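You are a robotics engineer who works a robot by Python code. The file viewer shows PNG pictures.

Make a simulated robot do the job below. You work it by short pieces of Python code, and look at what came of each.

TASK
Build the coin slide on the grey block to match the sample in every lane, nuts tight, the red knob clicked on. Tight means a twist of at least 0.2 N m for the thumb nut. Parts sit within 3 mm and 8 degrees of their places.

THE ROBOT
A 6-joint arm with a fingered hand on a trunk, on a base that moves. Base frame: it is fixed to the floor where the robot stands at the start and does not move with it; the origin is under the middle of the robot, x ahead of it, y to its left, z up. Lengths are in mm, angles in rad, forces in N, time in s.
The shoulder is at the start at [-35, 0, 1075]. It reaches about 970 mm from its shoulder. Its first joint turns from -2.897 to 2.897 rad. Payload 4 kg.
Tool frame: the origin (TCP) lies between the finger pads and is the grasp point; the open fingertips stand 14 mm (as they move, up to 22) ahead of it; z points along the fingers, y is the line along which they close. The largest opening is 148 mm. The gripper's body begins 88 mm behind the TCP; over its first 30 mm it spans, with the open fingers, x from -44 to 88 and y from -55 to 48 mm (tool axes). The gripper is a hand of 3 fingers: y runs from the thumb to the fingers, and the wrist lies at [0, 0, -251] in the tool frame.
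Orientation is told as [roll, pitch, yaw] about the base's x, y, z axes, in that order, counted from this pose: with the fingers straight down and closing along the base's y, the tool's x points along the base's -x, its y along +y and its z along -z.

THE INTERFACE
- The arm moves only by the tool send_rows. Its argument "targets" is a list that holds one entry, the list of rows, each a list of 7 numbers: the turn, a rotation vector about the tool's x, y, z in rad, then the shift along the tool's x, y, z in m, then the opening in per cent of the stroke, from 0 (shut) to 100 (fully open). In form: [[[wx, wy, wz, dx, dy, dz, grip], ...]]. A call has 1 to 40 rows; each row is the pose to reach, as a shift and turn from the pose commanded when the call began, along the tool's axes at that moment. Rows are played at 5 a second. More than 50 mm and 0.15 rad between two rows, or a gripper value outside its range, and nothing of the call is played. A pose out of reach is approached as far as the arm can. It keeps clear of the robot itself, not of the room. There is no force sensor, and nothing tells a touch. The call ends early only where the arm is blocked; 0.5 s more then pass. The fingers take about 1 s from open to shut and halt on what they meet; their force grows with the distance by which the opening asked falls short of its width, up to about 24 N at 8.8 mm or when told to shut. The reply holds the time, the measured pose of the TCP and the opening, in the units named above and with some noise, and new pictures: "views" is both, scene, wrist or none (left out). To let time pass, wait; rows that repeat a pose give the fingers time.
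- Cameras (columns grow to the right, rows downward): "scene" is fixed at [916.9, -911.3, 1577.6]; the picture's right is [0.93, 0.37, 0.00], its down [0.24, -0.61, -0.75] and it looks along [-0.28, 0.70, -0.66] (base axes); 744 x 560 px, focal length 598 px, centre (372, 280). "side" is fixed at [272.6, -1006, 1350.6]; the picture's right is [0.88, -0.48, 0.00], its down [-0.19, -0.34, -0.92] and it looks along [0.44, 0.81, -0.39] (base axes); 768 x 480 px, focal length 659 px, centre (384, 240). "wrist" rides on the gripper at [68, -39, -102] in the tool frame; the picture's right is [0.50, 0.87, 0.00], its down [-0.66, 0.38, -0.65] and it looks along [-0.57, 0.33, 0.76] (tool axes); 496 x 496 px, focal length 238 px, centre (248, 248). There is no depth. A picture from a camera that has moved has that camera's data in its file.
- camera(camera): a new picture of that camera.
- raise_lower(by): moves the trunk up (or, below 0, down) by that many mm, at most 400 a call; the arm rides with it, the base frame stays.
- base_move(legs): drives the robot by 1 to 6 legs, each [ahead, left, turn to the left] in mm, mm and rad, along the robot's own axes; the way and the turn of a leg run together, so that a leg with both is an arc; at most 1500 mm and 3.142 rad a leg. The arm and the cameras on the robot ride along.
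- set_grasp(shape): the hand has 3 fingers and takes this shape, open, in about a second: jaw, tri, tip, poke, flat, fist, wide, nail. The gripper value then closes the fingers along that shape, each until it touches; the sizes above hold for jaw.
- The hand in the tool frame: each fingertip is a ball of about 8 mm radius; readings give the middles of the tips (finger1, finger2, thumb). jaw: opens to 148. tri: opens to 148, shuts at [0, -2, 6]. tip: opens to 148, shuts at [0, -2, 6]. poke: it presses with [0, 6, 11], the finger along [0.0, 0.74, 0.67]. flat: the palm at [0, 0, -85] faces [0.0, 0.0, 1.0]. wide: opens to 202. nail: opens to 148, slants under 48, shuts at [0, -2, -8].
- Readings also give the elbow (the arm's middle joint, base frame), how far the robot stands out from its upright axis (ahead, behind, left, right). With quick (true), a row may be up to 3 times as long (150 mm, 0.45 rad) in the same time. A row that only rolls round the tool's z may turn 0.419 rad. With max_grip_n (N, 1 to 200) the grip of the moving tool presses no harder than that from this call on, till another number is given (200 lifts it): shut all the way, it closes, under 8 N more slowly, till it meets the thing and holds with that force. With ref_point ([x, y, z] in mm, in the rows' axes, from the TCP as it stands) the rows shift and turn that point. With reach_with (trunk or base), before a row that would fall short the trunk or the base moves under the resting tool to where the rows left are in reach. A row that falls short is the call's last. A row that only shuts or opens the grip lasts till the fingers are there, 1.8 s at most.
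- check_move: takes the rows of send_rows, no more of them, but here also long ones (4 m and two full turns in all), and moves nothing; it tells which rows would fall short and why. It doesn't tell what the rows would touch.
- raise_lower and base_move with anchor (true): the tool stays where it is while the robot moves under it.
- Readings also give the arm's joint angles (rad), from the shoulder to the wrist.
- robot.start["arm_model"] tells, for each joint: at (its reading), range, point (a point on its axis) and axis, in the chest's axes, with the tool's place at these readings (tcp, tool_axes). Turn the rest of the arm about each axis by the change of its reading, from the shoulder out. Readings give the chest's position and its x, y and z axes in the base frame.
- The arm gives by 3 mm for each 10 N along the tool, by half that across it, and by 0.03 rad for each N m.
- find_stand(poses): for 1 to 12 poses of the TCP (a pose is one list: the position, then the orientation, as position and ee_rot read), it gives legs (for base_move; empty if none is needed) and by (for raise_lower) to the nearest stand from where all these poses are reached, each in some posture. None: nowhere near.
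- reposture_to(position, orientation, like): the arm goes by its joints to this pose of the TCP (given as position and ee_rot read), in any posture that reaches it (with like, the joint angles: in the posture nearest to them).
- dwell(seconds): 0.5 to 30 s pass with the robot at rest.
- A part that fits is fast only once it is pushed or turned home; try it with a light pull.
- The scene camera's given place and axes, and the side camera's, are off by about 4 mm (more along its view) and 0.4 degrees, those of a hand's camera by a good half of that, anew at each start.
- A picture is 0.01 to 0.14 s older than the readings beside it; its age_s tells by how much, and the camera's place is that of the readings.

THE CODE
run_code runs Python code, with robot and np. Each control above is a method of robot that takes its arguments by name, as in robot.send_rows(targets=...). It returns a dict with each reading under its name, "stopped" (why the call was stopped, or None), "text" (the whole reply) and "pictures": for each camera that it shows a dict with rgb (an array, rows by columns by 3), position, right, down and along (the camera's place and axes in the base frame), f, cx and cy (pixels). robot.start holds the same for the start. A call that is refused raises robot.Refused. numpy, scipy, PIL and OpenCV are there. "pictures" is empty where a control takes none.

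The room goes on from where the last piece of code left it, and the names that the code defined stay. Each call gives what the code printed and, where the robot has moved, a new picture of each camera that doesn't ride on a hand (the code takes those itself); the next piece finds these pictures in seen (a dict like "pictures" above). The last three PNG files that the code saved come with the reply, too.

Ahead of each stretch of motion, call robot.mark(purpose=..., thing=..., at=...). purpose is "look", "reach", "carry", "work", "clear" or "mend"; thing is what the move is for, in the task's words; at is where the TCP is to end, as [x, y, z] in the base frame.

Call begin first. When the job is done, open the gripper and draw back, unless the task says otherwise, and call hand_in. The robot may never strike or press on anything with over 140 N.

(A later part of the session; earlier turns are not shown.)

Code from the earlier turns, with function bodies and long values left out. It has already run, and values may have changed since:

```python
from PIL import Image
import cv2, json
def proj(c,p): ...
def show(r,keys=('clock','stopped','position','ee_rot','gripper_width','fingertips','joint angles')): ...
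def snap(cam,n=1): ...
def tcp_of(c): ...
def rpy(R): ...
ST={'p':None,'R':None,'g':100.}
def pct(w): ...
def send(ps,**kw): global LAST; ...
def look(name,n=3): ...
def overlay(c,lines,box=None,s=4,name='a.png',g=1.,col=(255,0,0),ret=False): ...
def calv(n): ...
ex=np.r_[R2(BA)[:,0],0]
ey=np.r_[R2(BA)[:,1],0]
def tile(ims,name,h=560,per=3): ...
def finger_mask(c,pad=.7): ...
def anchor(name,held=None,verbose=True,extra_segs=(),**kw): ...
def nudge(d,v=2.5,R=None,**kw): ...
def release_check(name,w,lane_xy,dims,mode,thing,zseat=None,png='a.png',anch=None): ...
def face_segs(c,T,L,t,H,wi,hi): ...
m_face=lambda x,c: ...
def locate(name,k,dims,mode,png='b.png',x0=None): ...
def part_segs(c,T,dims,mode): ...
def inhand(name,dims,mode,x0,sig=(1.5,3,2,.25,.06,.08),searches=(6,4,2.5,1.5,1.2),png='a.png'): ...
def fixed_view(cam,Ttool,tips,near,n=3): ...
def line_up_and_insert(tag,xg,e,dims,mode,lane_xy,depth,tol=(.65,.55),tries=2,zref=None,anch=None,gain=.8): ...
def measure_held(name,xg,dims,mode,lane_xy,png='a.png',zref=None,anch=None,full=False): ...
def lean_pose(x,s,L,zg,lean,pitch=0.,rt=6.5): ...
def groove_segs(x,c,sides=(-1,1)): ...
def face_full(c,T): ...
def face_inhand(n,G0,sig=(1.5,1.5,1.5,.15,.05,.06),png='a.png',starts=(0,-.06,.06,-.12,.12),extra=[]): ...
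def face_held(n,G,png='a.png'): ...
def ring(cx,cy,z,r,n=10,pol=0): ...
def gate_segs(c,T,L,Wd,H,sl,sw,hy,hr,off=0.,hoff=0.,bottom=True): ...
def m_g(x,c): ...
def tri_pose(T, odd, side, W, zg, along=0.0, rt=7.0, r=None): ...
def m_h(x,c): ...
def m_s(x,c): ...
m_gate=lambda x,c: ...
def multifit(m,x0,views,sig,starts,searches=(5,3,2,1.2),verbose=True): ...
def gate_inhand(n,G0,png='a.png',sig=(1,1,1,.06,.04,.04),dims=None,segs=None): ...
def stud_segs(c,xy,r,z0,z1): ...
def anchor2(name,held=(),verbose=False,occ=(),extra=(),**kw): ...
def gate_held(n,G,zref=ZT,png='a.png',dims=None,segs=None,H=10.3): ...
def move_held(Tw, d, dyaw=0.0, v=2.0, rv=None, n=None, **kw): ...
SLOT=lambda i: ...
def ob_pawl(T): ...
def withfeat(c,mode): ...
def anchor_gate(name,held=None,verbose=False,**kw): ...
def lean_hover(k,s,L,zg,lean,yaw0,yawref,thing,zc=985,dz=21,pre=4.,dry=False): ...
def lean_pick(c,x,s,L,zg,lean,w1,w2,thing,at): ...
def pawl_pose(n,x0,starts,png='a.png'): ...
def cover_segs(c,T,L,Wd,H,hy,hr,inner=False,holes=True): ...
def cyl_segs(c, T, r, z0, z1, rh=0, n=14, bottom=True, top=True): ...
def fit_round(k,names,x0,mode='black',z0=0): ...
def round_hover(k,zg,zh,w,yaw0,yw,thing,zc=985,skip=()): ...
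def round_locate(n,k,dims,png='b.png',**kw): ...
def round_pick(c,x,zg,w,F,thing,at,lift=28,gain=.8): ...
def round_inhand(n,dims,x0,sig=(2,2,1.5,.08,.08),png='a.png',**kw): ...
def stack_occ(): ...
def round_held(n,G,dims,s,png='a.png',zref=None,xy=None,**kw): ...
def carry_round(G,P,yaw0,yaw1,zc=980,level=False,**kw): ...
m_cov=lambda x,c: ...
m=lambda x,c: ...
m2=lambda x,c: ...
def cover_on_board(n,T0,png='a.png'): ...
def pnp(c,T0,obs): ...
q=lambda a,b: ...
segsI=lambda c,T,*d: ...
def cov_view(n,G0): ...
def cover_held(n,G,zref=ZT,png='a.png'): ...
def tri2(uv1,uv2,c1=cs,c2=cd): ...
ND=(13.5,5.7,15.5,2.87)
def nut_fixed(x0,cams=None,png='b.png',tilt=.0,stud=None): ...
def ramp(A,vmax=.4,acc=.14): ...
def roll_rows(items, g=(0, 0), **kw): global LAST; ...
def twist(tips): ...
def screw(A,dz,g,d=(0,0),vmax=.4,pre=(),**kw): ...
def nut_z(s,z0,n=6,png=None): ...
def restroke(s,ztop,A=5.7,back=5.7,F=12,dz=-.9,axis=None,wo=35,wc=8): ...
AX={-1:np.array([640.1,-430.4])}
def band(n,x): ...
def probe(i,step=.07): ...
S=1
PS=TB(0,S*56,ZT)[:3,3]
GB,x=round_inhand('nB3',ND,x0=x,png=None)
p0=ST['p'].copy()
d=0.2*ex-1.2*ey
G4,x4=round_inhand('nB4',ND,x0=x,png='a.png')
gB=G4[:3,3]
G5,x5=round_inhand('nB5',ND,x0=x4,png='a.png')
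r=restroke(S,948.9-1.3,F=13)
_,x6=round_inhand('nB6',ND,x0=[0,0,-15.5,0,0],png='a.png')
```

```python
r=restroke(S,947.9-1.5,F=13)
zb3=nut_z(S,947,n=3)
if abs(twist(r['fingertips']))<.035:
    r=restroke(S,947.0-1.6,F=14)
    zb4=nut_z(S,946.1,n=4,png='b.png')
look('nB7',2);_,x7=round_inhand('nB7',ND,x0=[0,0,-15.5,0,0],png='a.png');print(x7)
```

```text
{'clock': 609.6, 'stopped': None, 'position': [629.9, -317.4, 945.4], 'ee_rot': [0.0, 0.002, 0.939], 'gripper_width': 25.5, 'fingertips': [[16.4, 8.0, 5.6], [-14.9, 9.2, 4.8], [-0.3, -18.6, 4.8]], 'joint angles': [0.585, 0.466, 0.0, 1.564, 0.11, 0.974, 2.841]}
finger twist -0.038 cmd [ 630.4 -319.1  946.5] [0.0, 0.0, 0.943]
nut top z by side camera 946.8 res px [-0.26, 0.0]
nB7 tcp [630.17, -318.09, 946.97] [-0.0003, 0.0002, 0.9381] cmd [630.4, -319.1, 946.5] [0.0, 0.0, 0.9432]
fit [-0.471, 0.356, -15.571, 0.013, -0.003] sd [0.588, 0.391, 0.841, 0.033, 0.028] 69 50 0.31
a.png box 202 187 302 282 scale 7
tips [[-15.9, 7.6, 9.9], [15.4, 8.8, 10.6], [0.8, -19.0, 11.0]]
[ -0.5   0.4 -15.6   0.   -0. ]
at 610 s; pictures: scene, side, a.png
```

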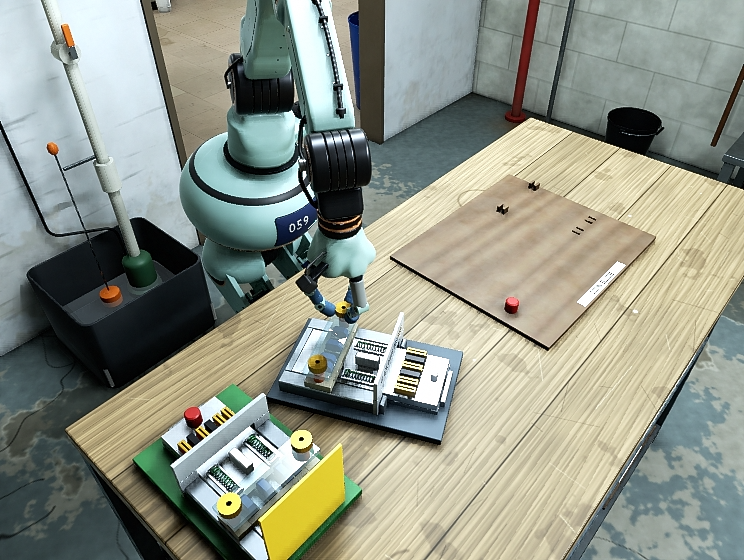

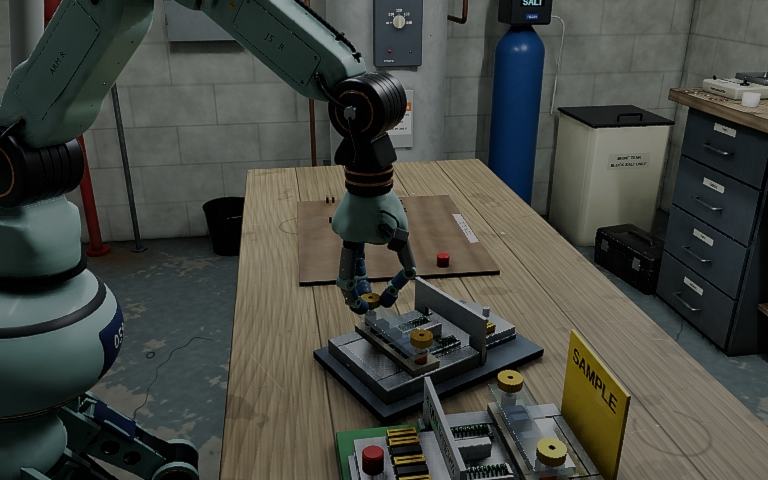

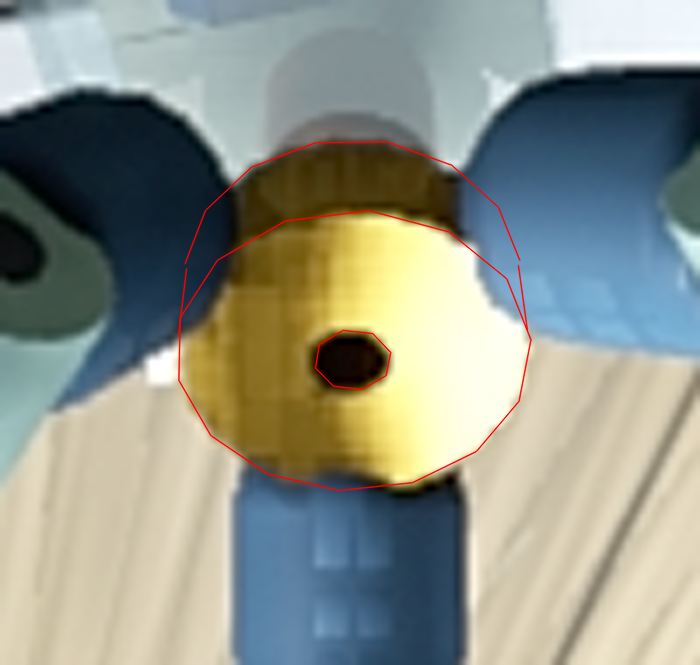

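```python
r=restroke(S,946.9-1.6,F=14)
zb4=nut_z(S,946.,n=4,png='b.png');print('lag',round(r['ee_rot'][2]-rpy(ST['R'])[2],4))
look('nB8',2);_,x8=round_inhand('nB8',ND,x0=[0,0,-15.5,0,0],png='a.png');print(x8)
```

```text
{'clock': 619.1, 'stopped': None, 'position': [630.0, -319.7, 945.3], 'ee_rot': [0.0, -0.004, 0.938], 'gripper_width': 24.7, 'fingertips': [[16.3, 9.0, 5.2], [-17.0, 9.0, 5.2], [0.0, -17.9, 5.0]], 'joint angles': [0.588, 0.468, 0.0, 1.564, 0.117, 0.972, 2.834]}
finger twist 0.006 cmd [ 630.4 -319.1  945.4] [0.0, 0.0, 0.943]
nut top z by side camera 946.73 res px [-0.3, 0.0]
lag -0.0052
nB8 tcp [629.51, -318.65, 945.19] [-0.0007, -0.0031, 0.9367] cmd [630.4, -319.1, 945.4] [0.0, 0.0, 0.9432]
fit [-0.04, 0.565, -15.387, 0.003, 0.001] sd [0.577, 0.388, 0.816, 0.03, 0.025] 72 56 0.24
a.png box 202 188 302 283 scale 7
tips [[-16.3, 8.4, 10.1], [17.0, 8.4, 10.2], [0.0, -18.5, 10.5]]
[ -0.    0.6 -15.4   0.    0. ]
at 619 s; pictures: scene, side, b.png, a.png
```

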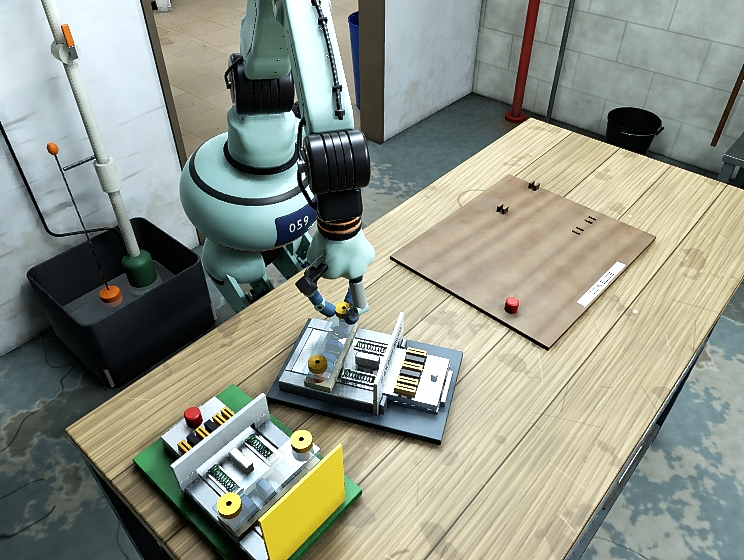

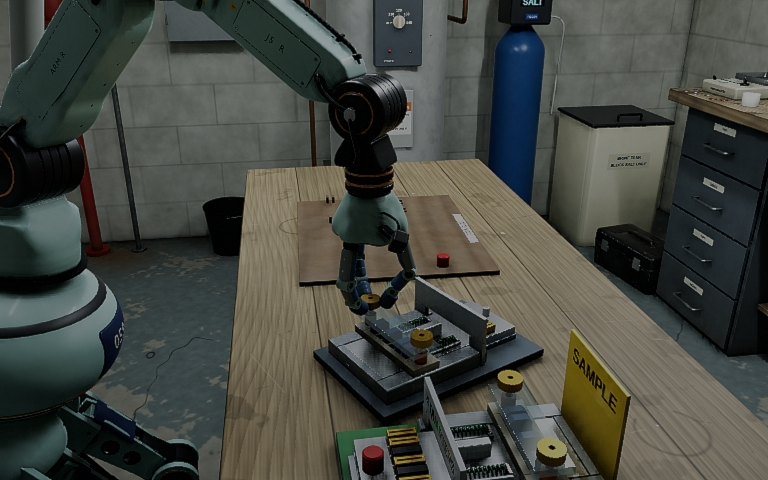

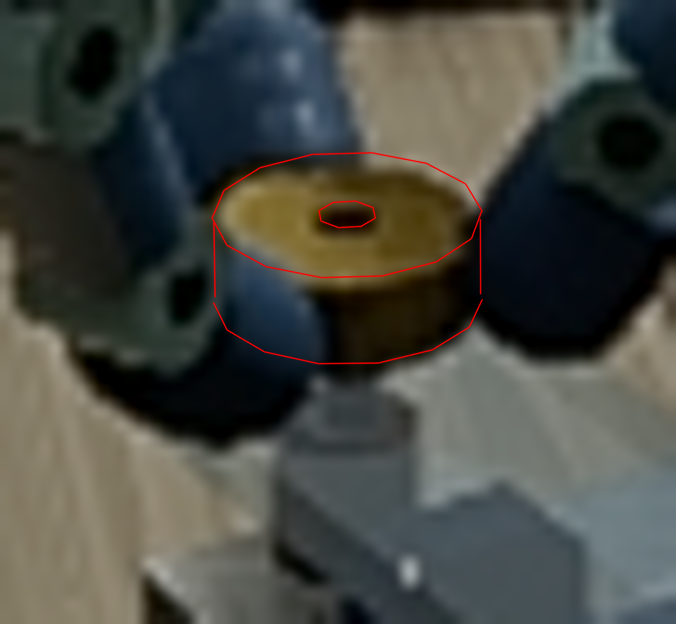

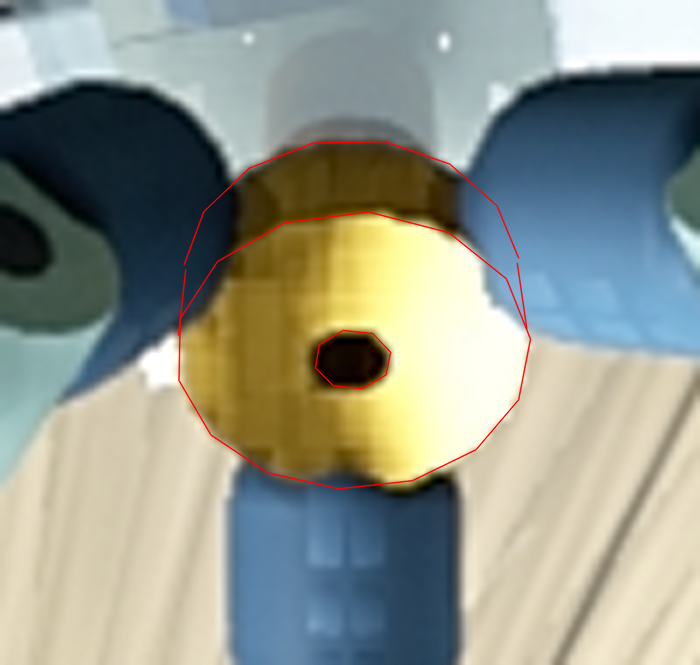

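```python
lag=lambda r:round(float((r['ee_rot'][2]-rpy(ST['R'])[2]+np.pi)%(2*np.pi)-np.pi),4)
r=restroke(S,946.0-2.1,A=4.15,F=16)
print('lag',lag(r))
zb5=nut_z(S,945.4,n=3,png='b.png')
look('nB9',3);_,xk=round_inhand('nB9',ND,x0=[0,0,-15.5,0,0],png='a.png');print(xk)
```

```text
{'clock': 627.8, 'stopped': None, 'position': [630.4, -320.4, 942.9], 'ee_rot': [-0.003, -0.006, 2.495], 'gripper_width': 21.8, 'fingertips': [[14.8, 2.5, 3.4], [-10.5, 11.6, 4.0], [-1.0, -16.3, 4.9]], 'joint angles': [0.586, 0.473, 0.0, 1.559, 0.112, 0.977, 1.283]}
finger twist -0.239 cmd [ 630.4 -319.1  944.2] [0.0, 0.0, 2.493]
lag 0.0018
nut top z by side camera 945.2 res px [0.13, -0.0]
nB9 tcp [628.84, -319.8, 944.08] [-0.0011, -0.0062, 2.495] cmd [630.4, -319.1, 944.24] [0.0, 0.0, 2.4932]
fit [1.347, 0.633, -14.916, -0.008, 0.008] sd [0.674, 0.453, 0.911, 0.04, 0.032] 51 35 0.33
a.png box 201 191 301 286 scale 7
tips [[-16.2, 1.9, 11.4], [9.1, 11.0, 11.1], [-0.3, -16.9, 9.9]]
[  1.3   0.6 -14.9  -0.    0. ]
at 628 s; pictures: scene, side, b.png, a.png
```

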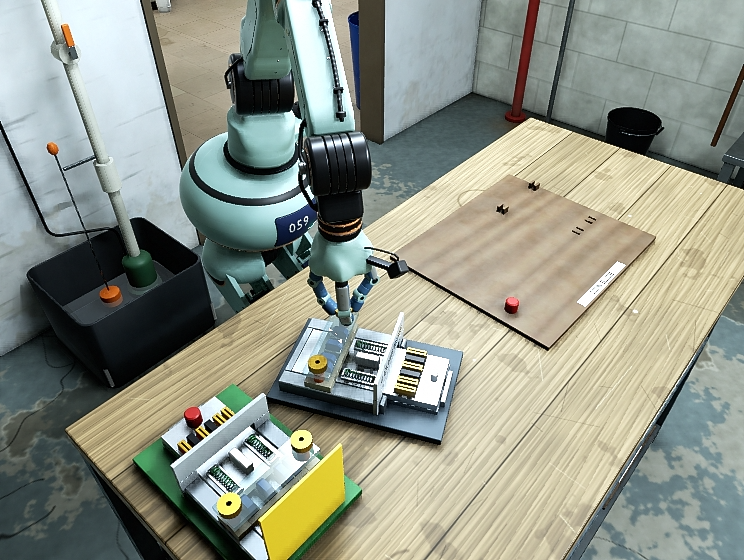

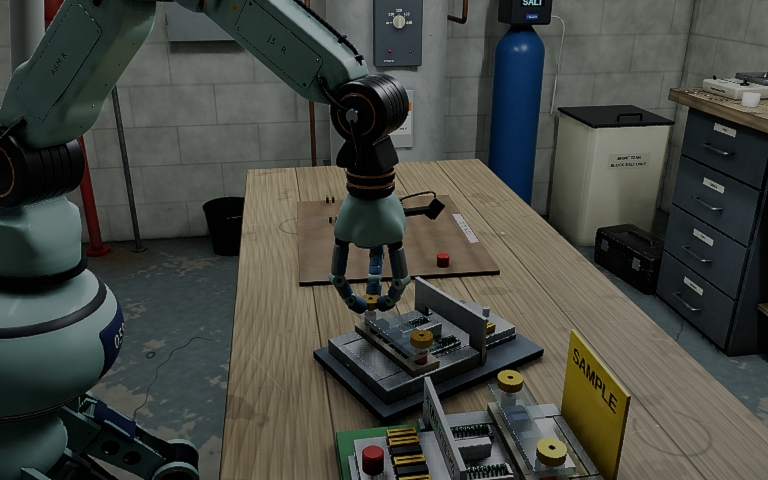

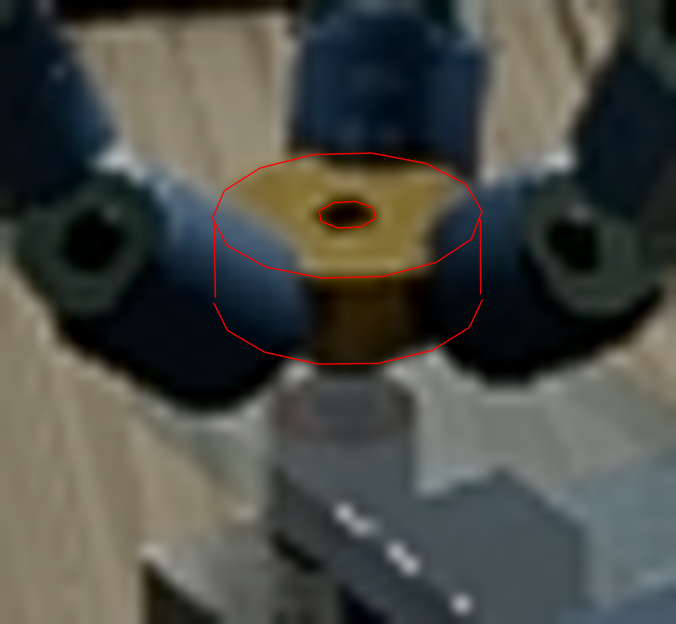

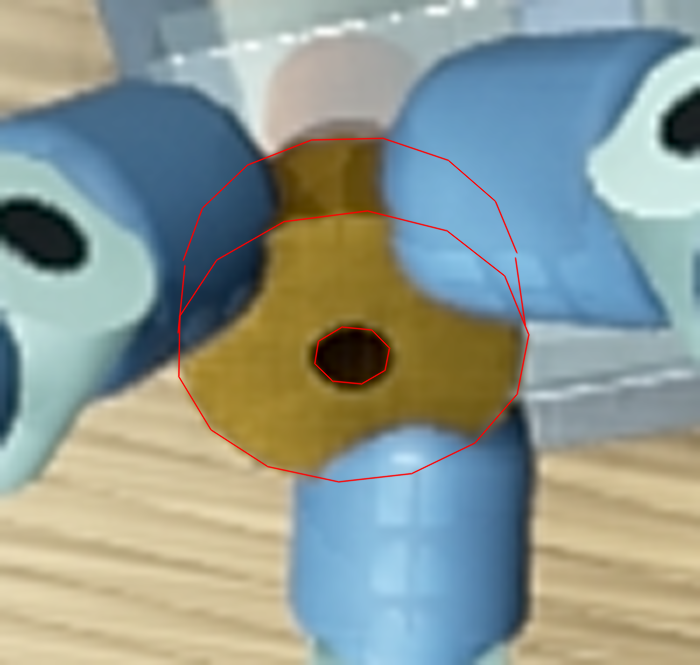

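```python
ims=[overlay(calv(n),[],box=(130,130,370,370),s=2.8,ret=True) for n in ('nB8','nB9')]
for k in ('side','scene'):
    k=calv(snap(k,4));u,v=proj(k,PS+[0,0,8]);ims.append(overlay(k,[],box=(u-32,v-36,u+32,v+28),s=10,ret=True,g=.8))
tile(ims,'a.png',h=660,per=2)
```

```text
at 628 s; pictures: a.png
```

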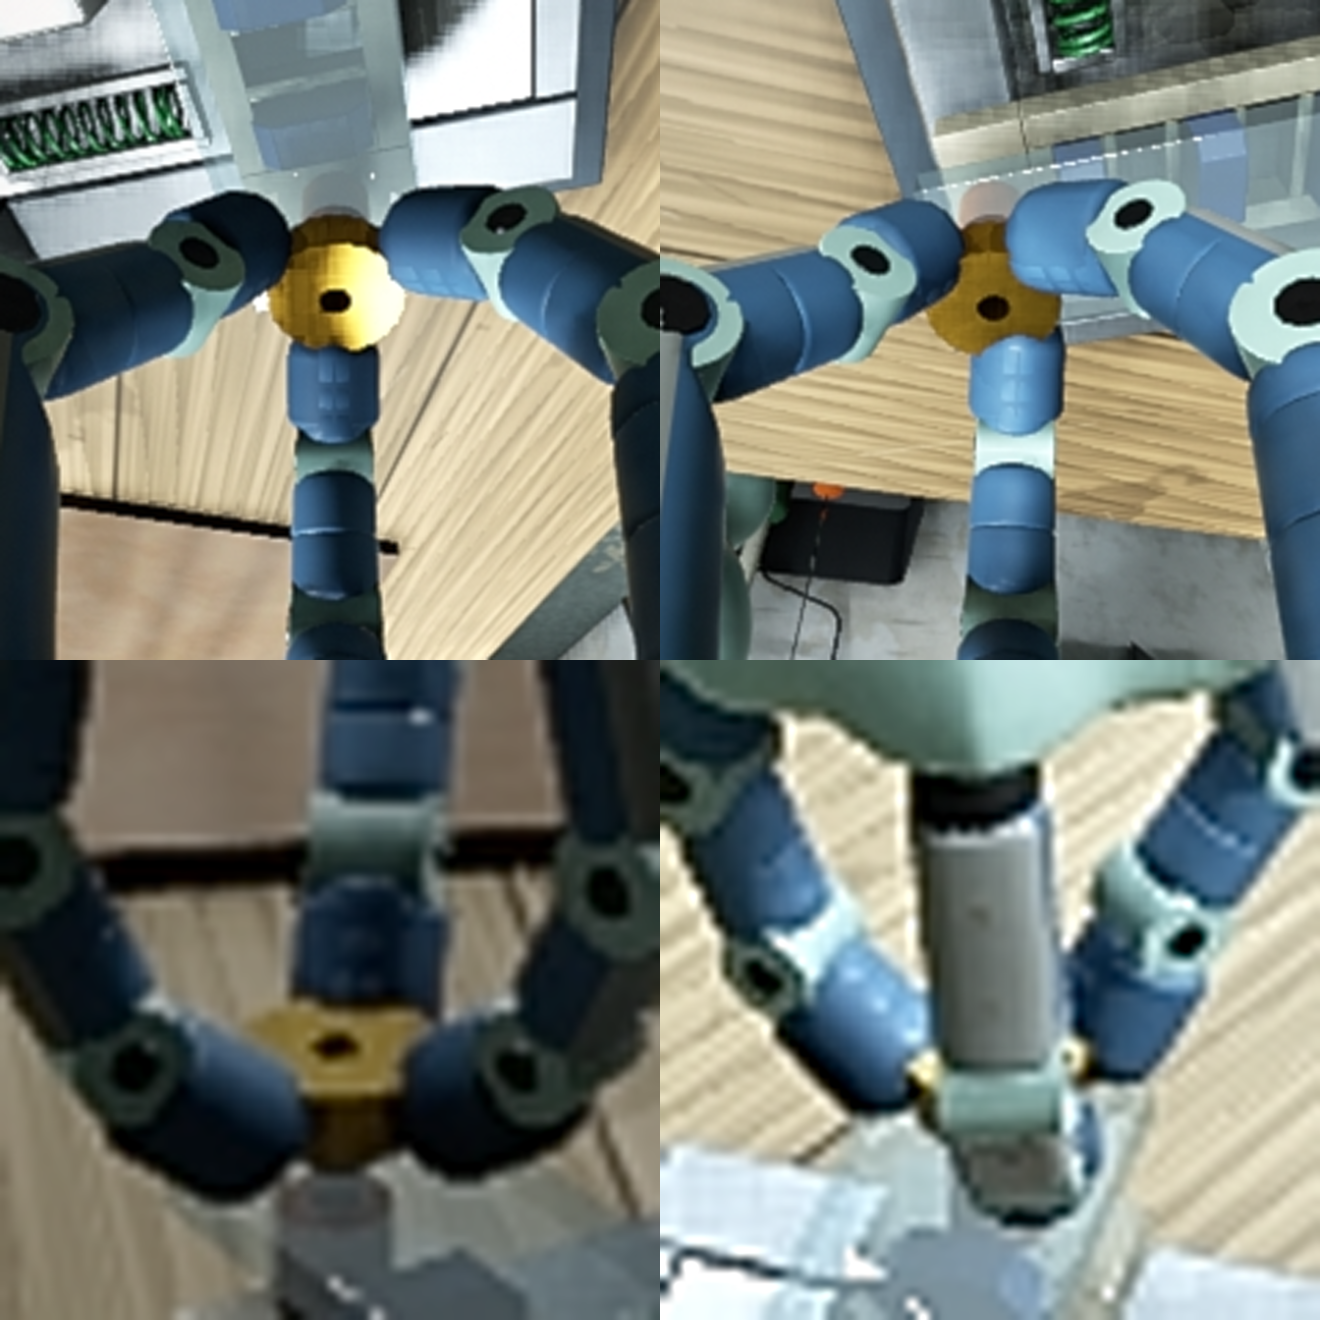

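```python
B_=[band('nB9',xk)]
r=roll_rows([(.05,[0,0,0],ST['g']),(.12,[0,0,0],ST['g']),(.2,[0,0,0],ST['g'])],(0,0),max_grip_n=18);show(r);print('lag',lag(r),twist(r['fingertips']))
look('nB10',3);_,xk2=round_inhand('nB10',ND,x0=[0,0,-15.5,0,0],png='a.png');print(xk2)
```

```text
{'clock': 628.9, 'stopped': None, 'position': [633.3, -316.8, 945.5], 'ee_rot': [-0.003, 0.005, 2.295], 'gripper_width': 20.0, 'fingertips': [[14.0, 9.9, 4.4], [-9.9, -10.3, -2.0], [0.7, -12.7, 3.4]], 'joint angles': [0.583, 0.466, 0.0, 1.564, 0.117, 0.97, 1.484]}
lag 0.0018 0.408
nB10 tcp [632.1, -316.62, 945.83] [-0.0024, 0.0026, 2.2951] cmd [630.4, -319.1, 944.24] [0.0, 0.0, 2.2932]
fit [0.264, 3.338, -14.973, -0.0, 0.029] sd [0.694, 0.483, 0.937, 0.035, 0.03] 58 48 0.23
a.png box 206 191 306 286 scale 7
tips [[-14.3, 6.6, 10.2], [9.4, -13.6, 17.2], [-1.0, -16.0, 11.5]]
[  0.3   3.3 -15.   -0.    0. ]
at 629 s; pictures: scene, side, a.png
```

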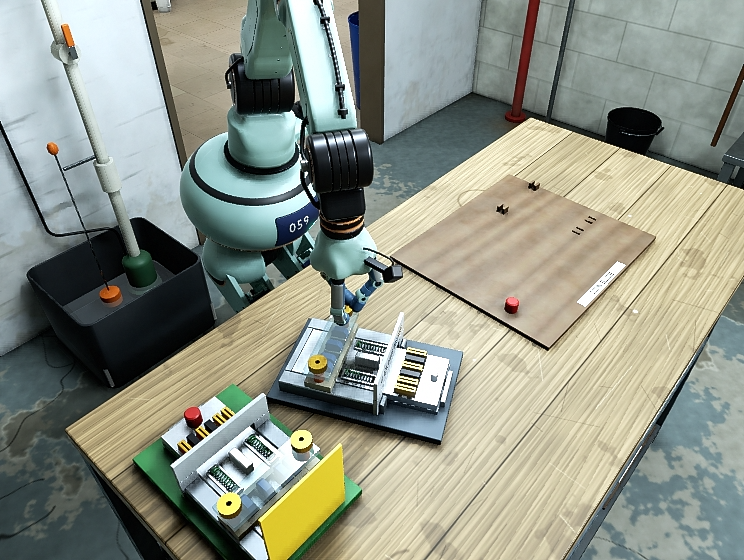

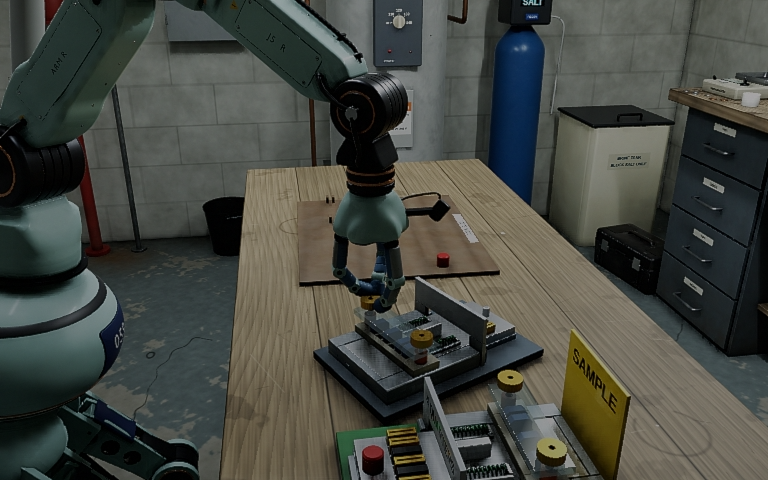

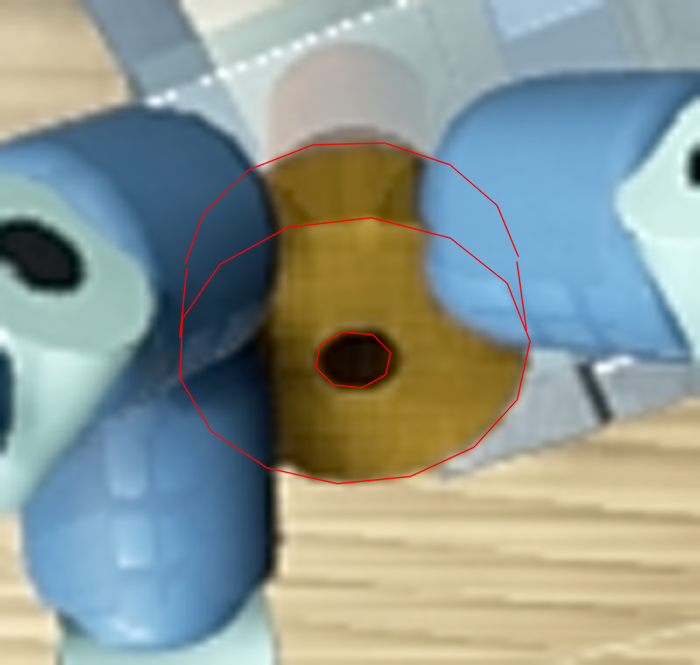

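```python
robot.mark(purpose='mend',thing='thumb nut',at=np.r_[AX[S],943.8].round(1).tolist())
d=np.r_[AX[S],943.8]-ST['p']
r=roll_rows([(0,[0,0,0],pct(36)),(0,d,pct(36)),(0,d,pct(36))],(0,0),max_grip_n=22);show(r);print('lag free',lag(r))
robot.mark(purpose='work',thing='thumb nut',at=np.r_[AX[S],943.8].round(1).tolist())
r=roll_rows([(0,[0,0,0],pct(8))],(0,0));show(r);print('lag gripped',lag(r),twist(r['fingertips']))
look('k10',2);_,xk=round_inhand('k10',ND,x0=[0,0,-15.,0,0],png='b.png');B_=[band('k10',xk)]
def probe(i,step=.06):
    r=roll_rows([(step,[0,0,0],ST['g'])],(0,0));n='k%d'%i;c=look(n,2);B_.append(band(n,xk))
    print(r['fingertips'],'twist',twist(r['fingertips']),'j7',r['joint angles'][-1],'lag',lag(r),round(float(rpy(tcp_of(c)[1])[2]-rpy(ST['R'])[2]),4),r['gripper_width'])
    im=np.vstack([np.vstack([b/np.percentile(b,98)*255,np.zeros((2,241))]) for b in B_]).clip(0,255).astype(np.uint8)
    Image.fromarray(cv2.resize(im,None,fx=5,fy=5,interpolation=cv2.INTER_CUBIC)).save('a.png')
    return r
r=probe(11,.08)
```

```text
{'clock': 630.2, 'stopped': None, 'position': [629.5, -319.0, 944.6], 'ee_rot': [-0.002, 0.003, 2.295], 'gripper_width': 37.1, 'fingertips': [[22.7, 13.7, 6.3], [-24.2, 14.4, 5.7], [0.2, -25.2, 6.2]], 'joint angles': [0.586, 0.466, 0.0, 1.566, 0.115, 0.969, 1.48]}
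lag free 0.0018
{'clock': 631.2, 'stopped': None, 'position': [631.2, -318.7, 943.1], 'ee_rot': [-0.002, 0.003, 2.297], 'gripper_width': 22.3, 'fingertips': [[16.8, 8.9, 4.8], [-16.2, 8.6, 4.6], [0.4, -17.2, 5.1]], 'joint angles': [0.585, 0.468, 0.0, 1.567, 0.115, 0.967, 1.48]}
lag gripped 0.0038 0.007
k10 tcp [629.92, -318.12, 943.9] [-0.0001, 0.0014, 2.2956] cmd [630.4, -319.1, 943.8] [0.0, 0.0, 2.2932]
fit [-0.075, 1.791, -14.872, -0.001, 0.005] sd [0.597, 0.421, 0.848, 0.029, 0.028] 69 49 0.32
b.png box 204 190 304 285 scale 7
tips [[-16.7, 7.1, 10.0], [16.3, 6.8, 10.4], [-0.3, -19.0, 9.8]]
k11 tcp [630.8, -317.86, 943.3] [-0.0018, 0.0019, 2.2192] cmd [630.4, -319.1, 943.8] [0.0, 0.0, 2.2132]
[[16.5, 7.9, 5.8], [-16.2, 8.6, 4.6], [0.4, -17.2, 5.1]] twist -0.007 j7 1.557 lag 0.0088 0.006 22.6
at 632 s; pictures: scene, side, b.png, a.png
```

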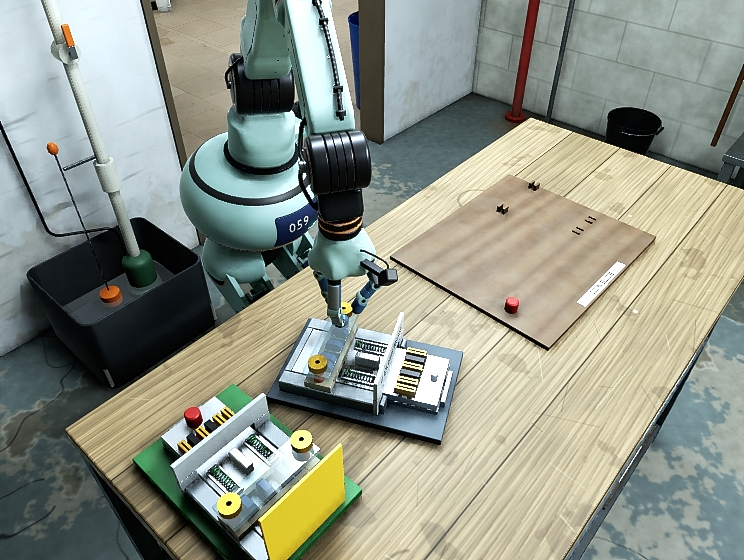

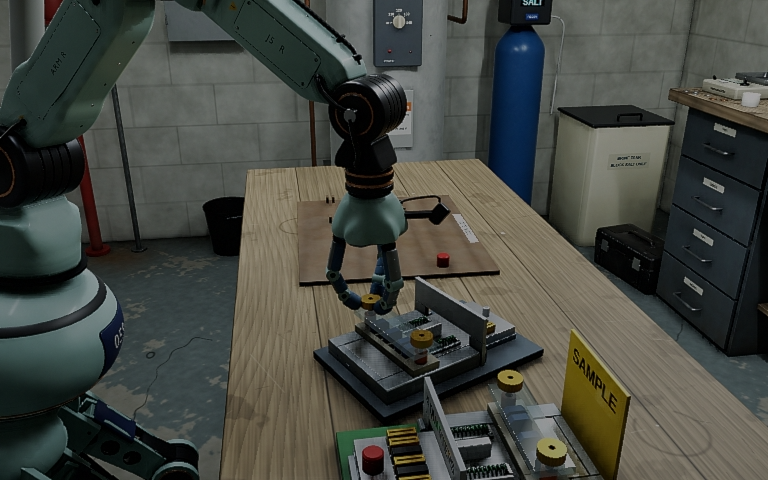

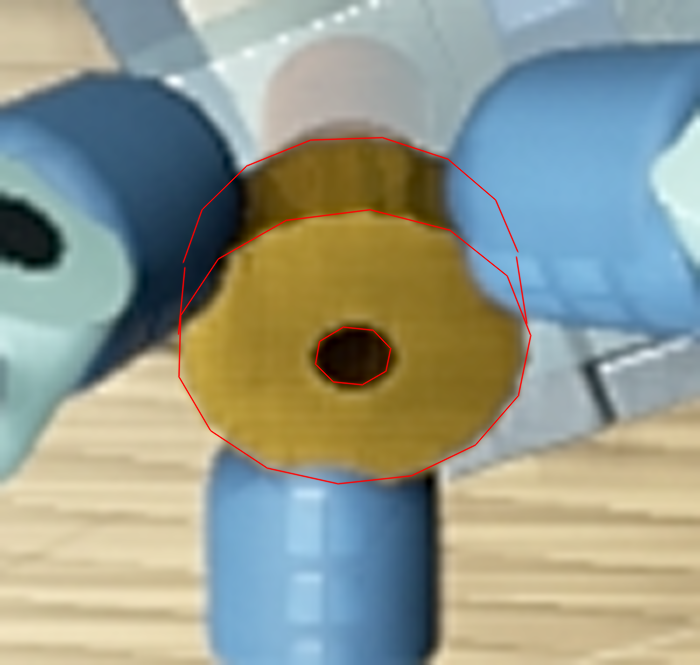

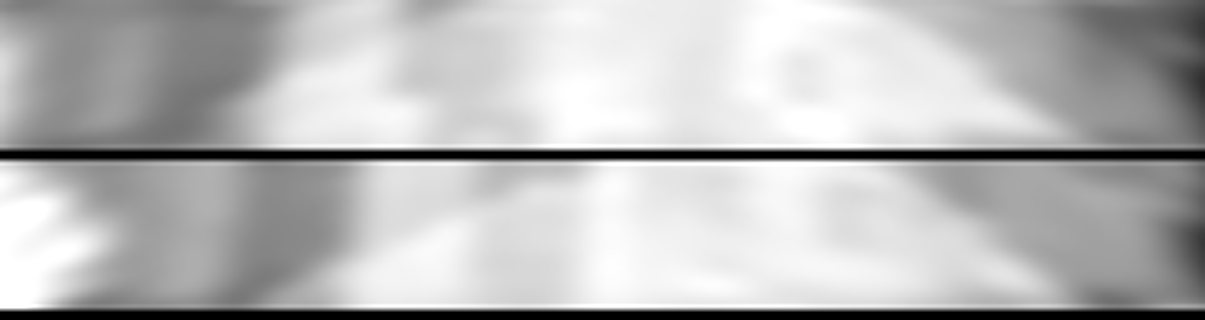

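```python
r=probe(12,.07)
overlay(calv('k12'),[],box=(190,180,310,300),s=6,name='b.png')
```

```text
k12 tcp [629.69, -318.13, 943.3] [-0.0031, 0.0011, 2.1461] cmd [630.4, -319.1, 943.8] [0.0, 0.0, 2.1432]
[[17.3, 6.5, 4.1], [-15.0, 9.6, 4.9], [-0.3, -16.0, 5.0]] twist -0.079 j7 1.628 lag 0.0038 0.0029 22.8
b.png box 190 180 310 300 scale 6
at 632 s; pictures: scene, side, a.png, b.png
```

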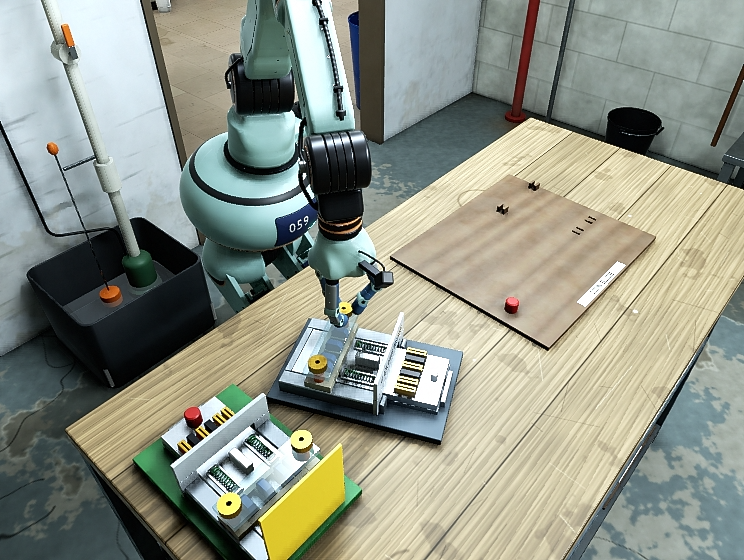

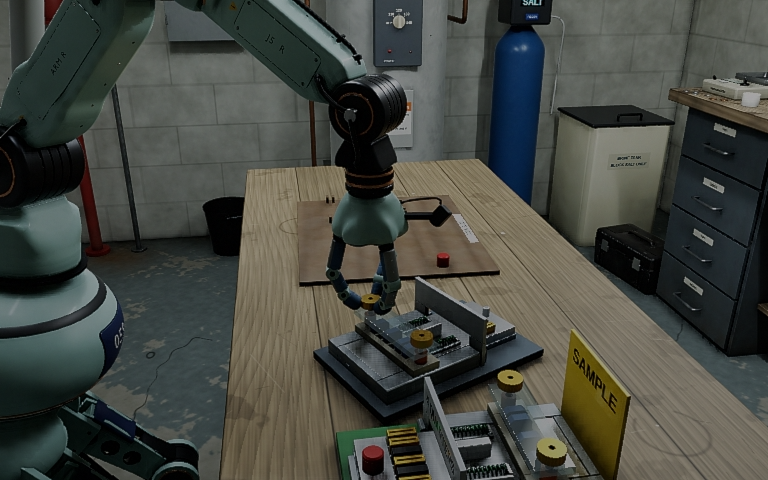

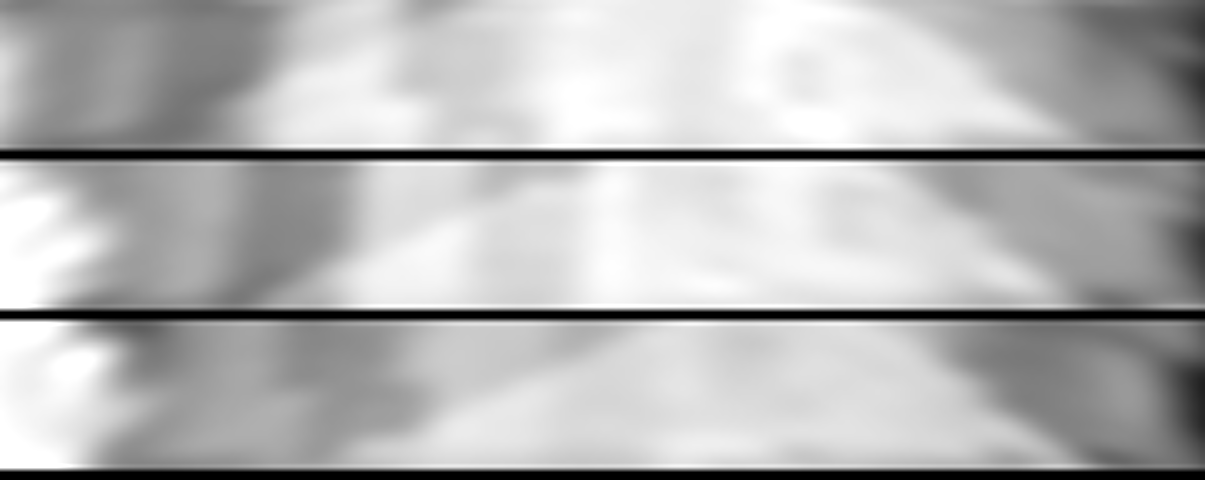

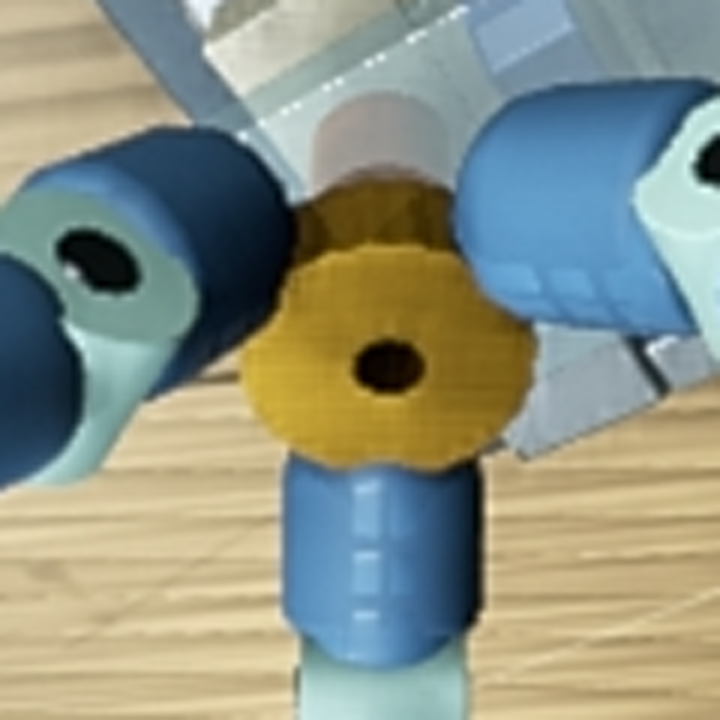

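```python
names=['nA10','nA11','nA12','nA13','k1','k4','k5','nB8','nB9','k10','k11','k12']
ims=[]
for n in names:
    im=overlay(calv(n),[],box=(195,185,315,305),s=4,ret=True,g=.9).copy();cv2.putText(im,n,(5,20),0,.7,(255,0,0),2)
    for u in (238,253,268): cv2.line(im,((u-195)*4,330),((u-195)*4,480),(255,255,0),1)
    cv2.line(im,(0,(203-185)*4),(480,(203-185)*4),(255,255,0),1)
    ims.append(im)
tile(ims,'a.png',h=480,per=4)
```

```text
at 632 s; pictures: a.png
```

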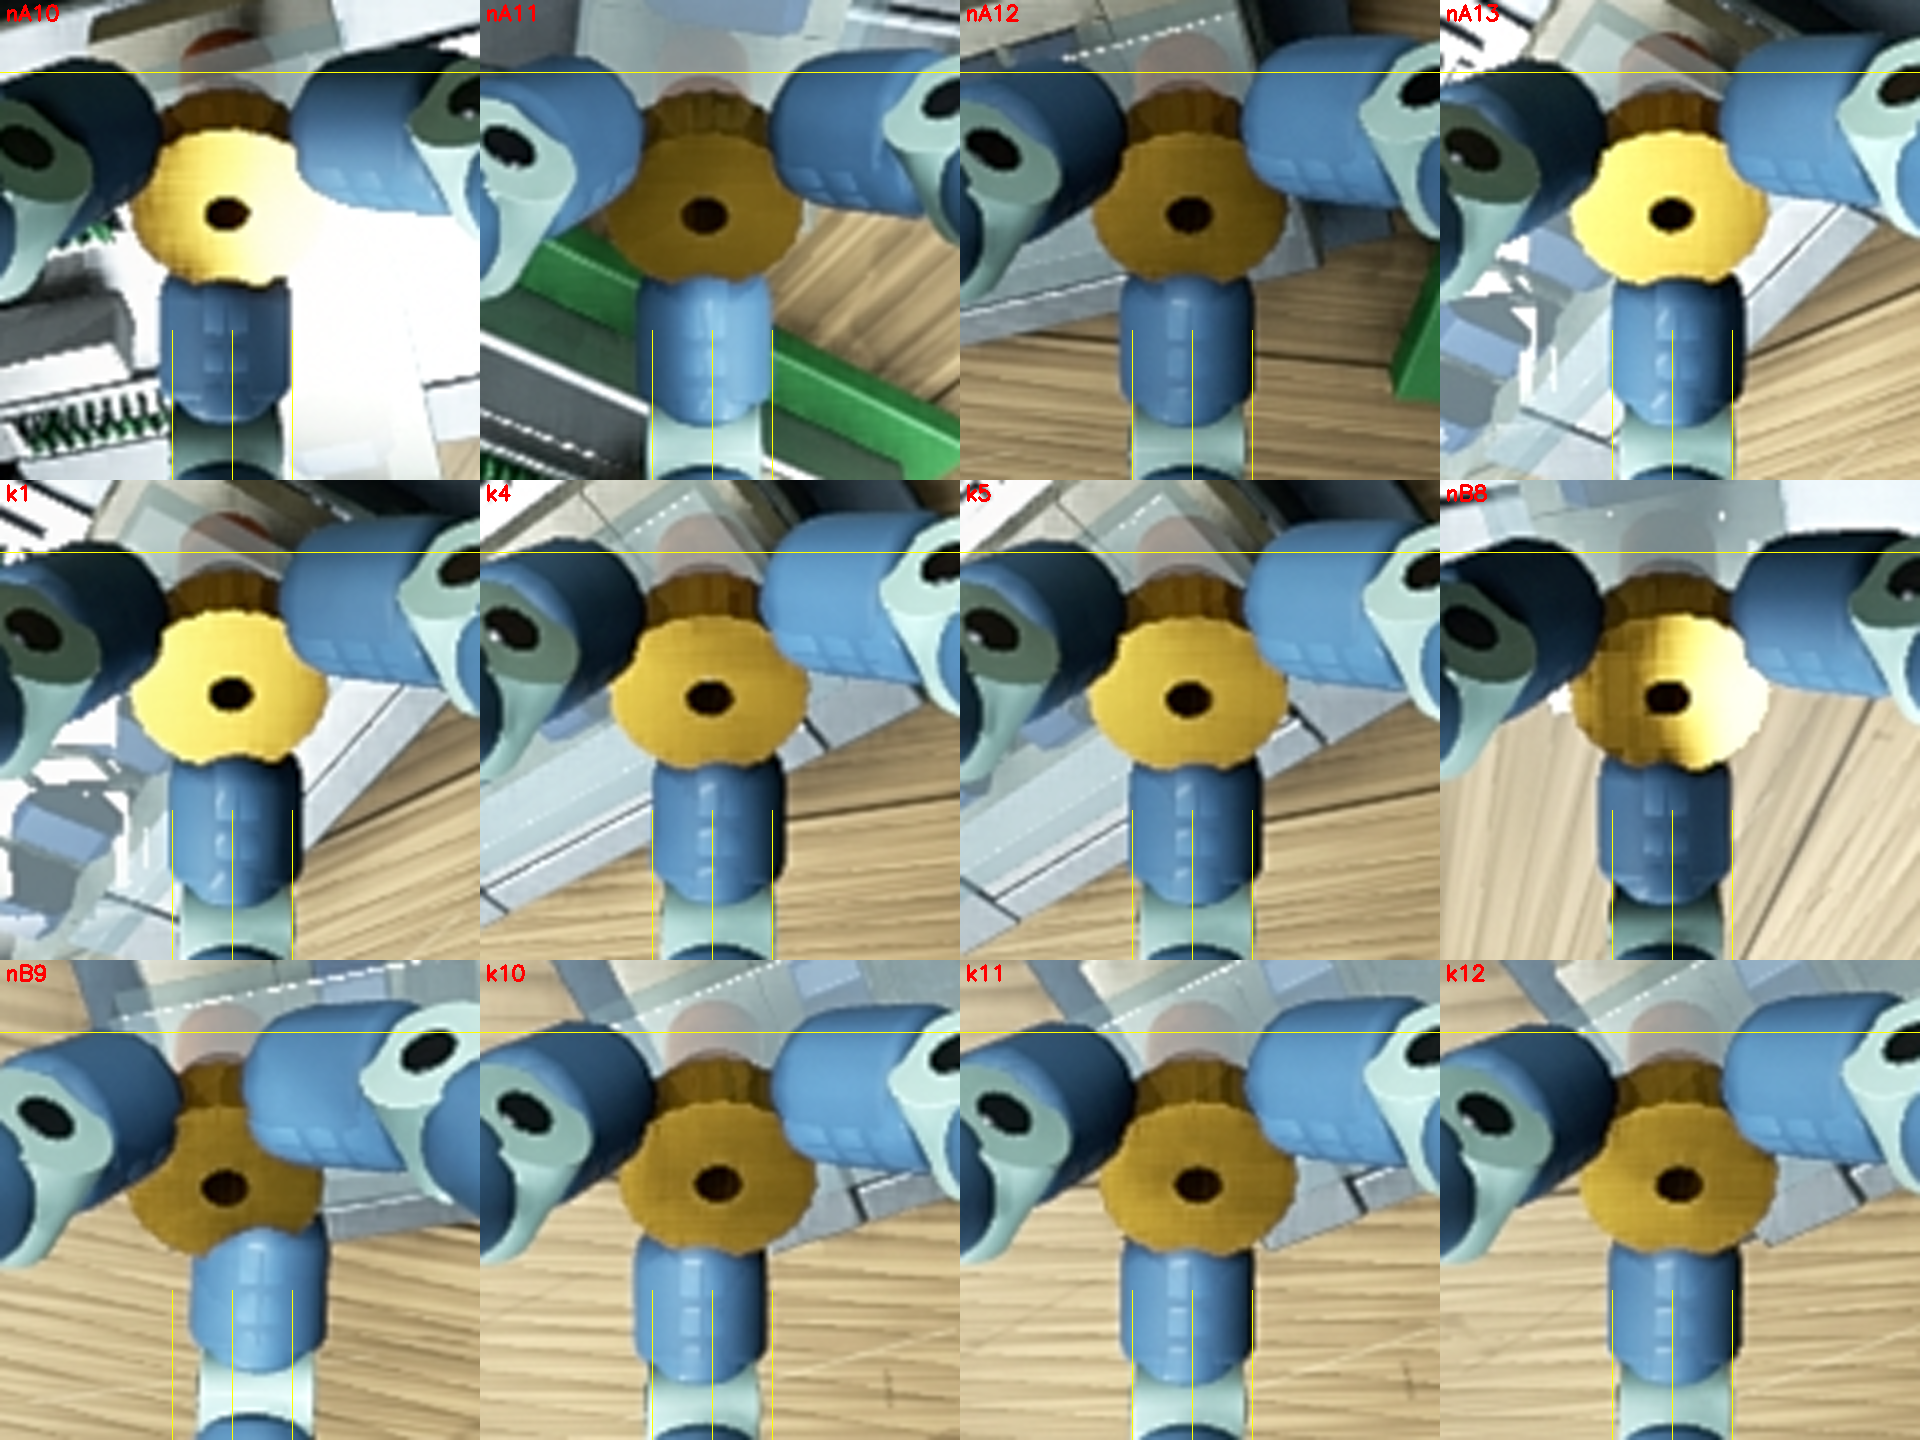

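```python
def probe(i,step=.06,**kw):
    r=roll_rows([(step,[0,0,0],ST['g'])],(0,0),**kw);n='k%d'%i;c=look(n,2);B_.append(band(n,xk))
    print(r['fingertips'],'twist',twist(r['fingertips']),'j7',r['joint angles'][-1],'lag',lag(r),round(float((rpy(tcp_of(c)[1])[2]-rpy(ST['R'])[2]+np.pi)%(2*np.pi)-np.pi),4),r['gripper_width'])
    im=np.vstack([np.vstack([b/np.percentile(b,98)*255,np.zeros((2,241))]) for b in B_]).clip(0,255).astype(np.uint8)
    Image.fromarray(cv2.resize(im,None,fx=5,fy=5,interpolation=cv2.INTER_CUBIC)).save('a.png')
    return r
def flex(names):
    ims=[]
    for n in names:
        im=overlay(calv(n),[],box=(195,185,315,305),s=4,ret=True,g=.9).copy();cv2.putText(im,n,(5,20),0,.7,(255,0,0),2)
        for u in (238,253,268): cv2.line(im,((u-195)*4,330),((u-195)*4,480),(255,255,0),1)
        ims.append(im)
    tile(ims,'b.png',h=480,per=4)
r=probe(13,.08,max_grip_n=24);flex(['k10','k11','k12','k13'])
```

```text
k13 tcp [630.04, -318.13, 942.88] [-0.0021, 0.0006, 2.0712] cmd [630.4, -319.1, 943.8] [0.0, 0.0, 2.0632]
[[16.9, 8.0, 3.9], [-15.1, 10.8, 5.1], [-0.3, -16.0, 5.0]] twist -0.068 j7 1.705 lag 0.0058 0.008 22.3
at 633 s; pictures: scene, side, a.png, b.png
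```

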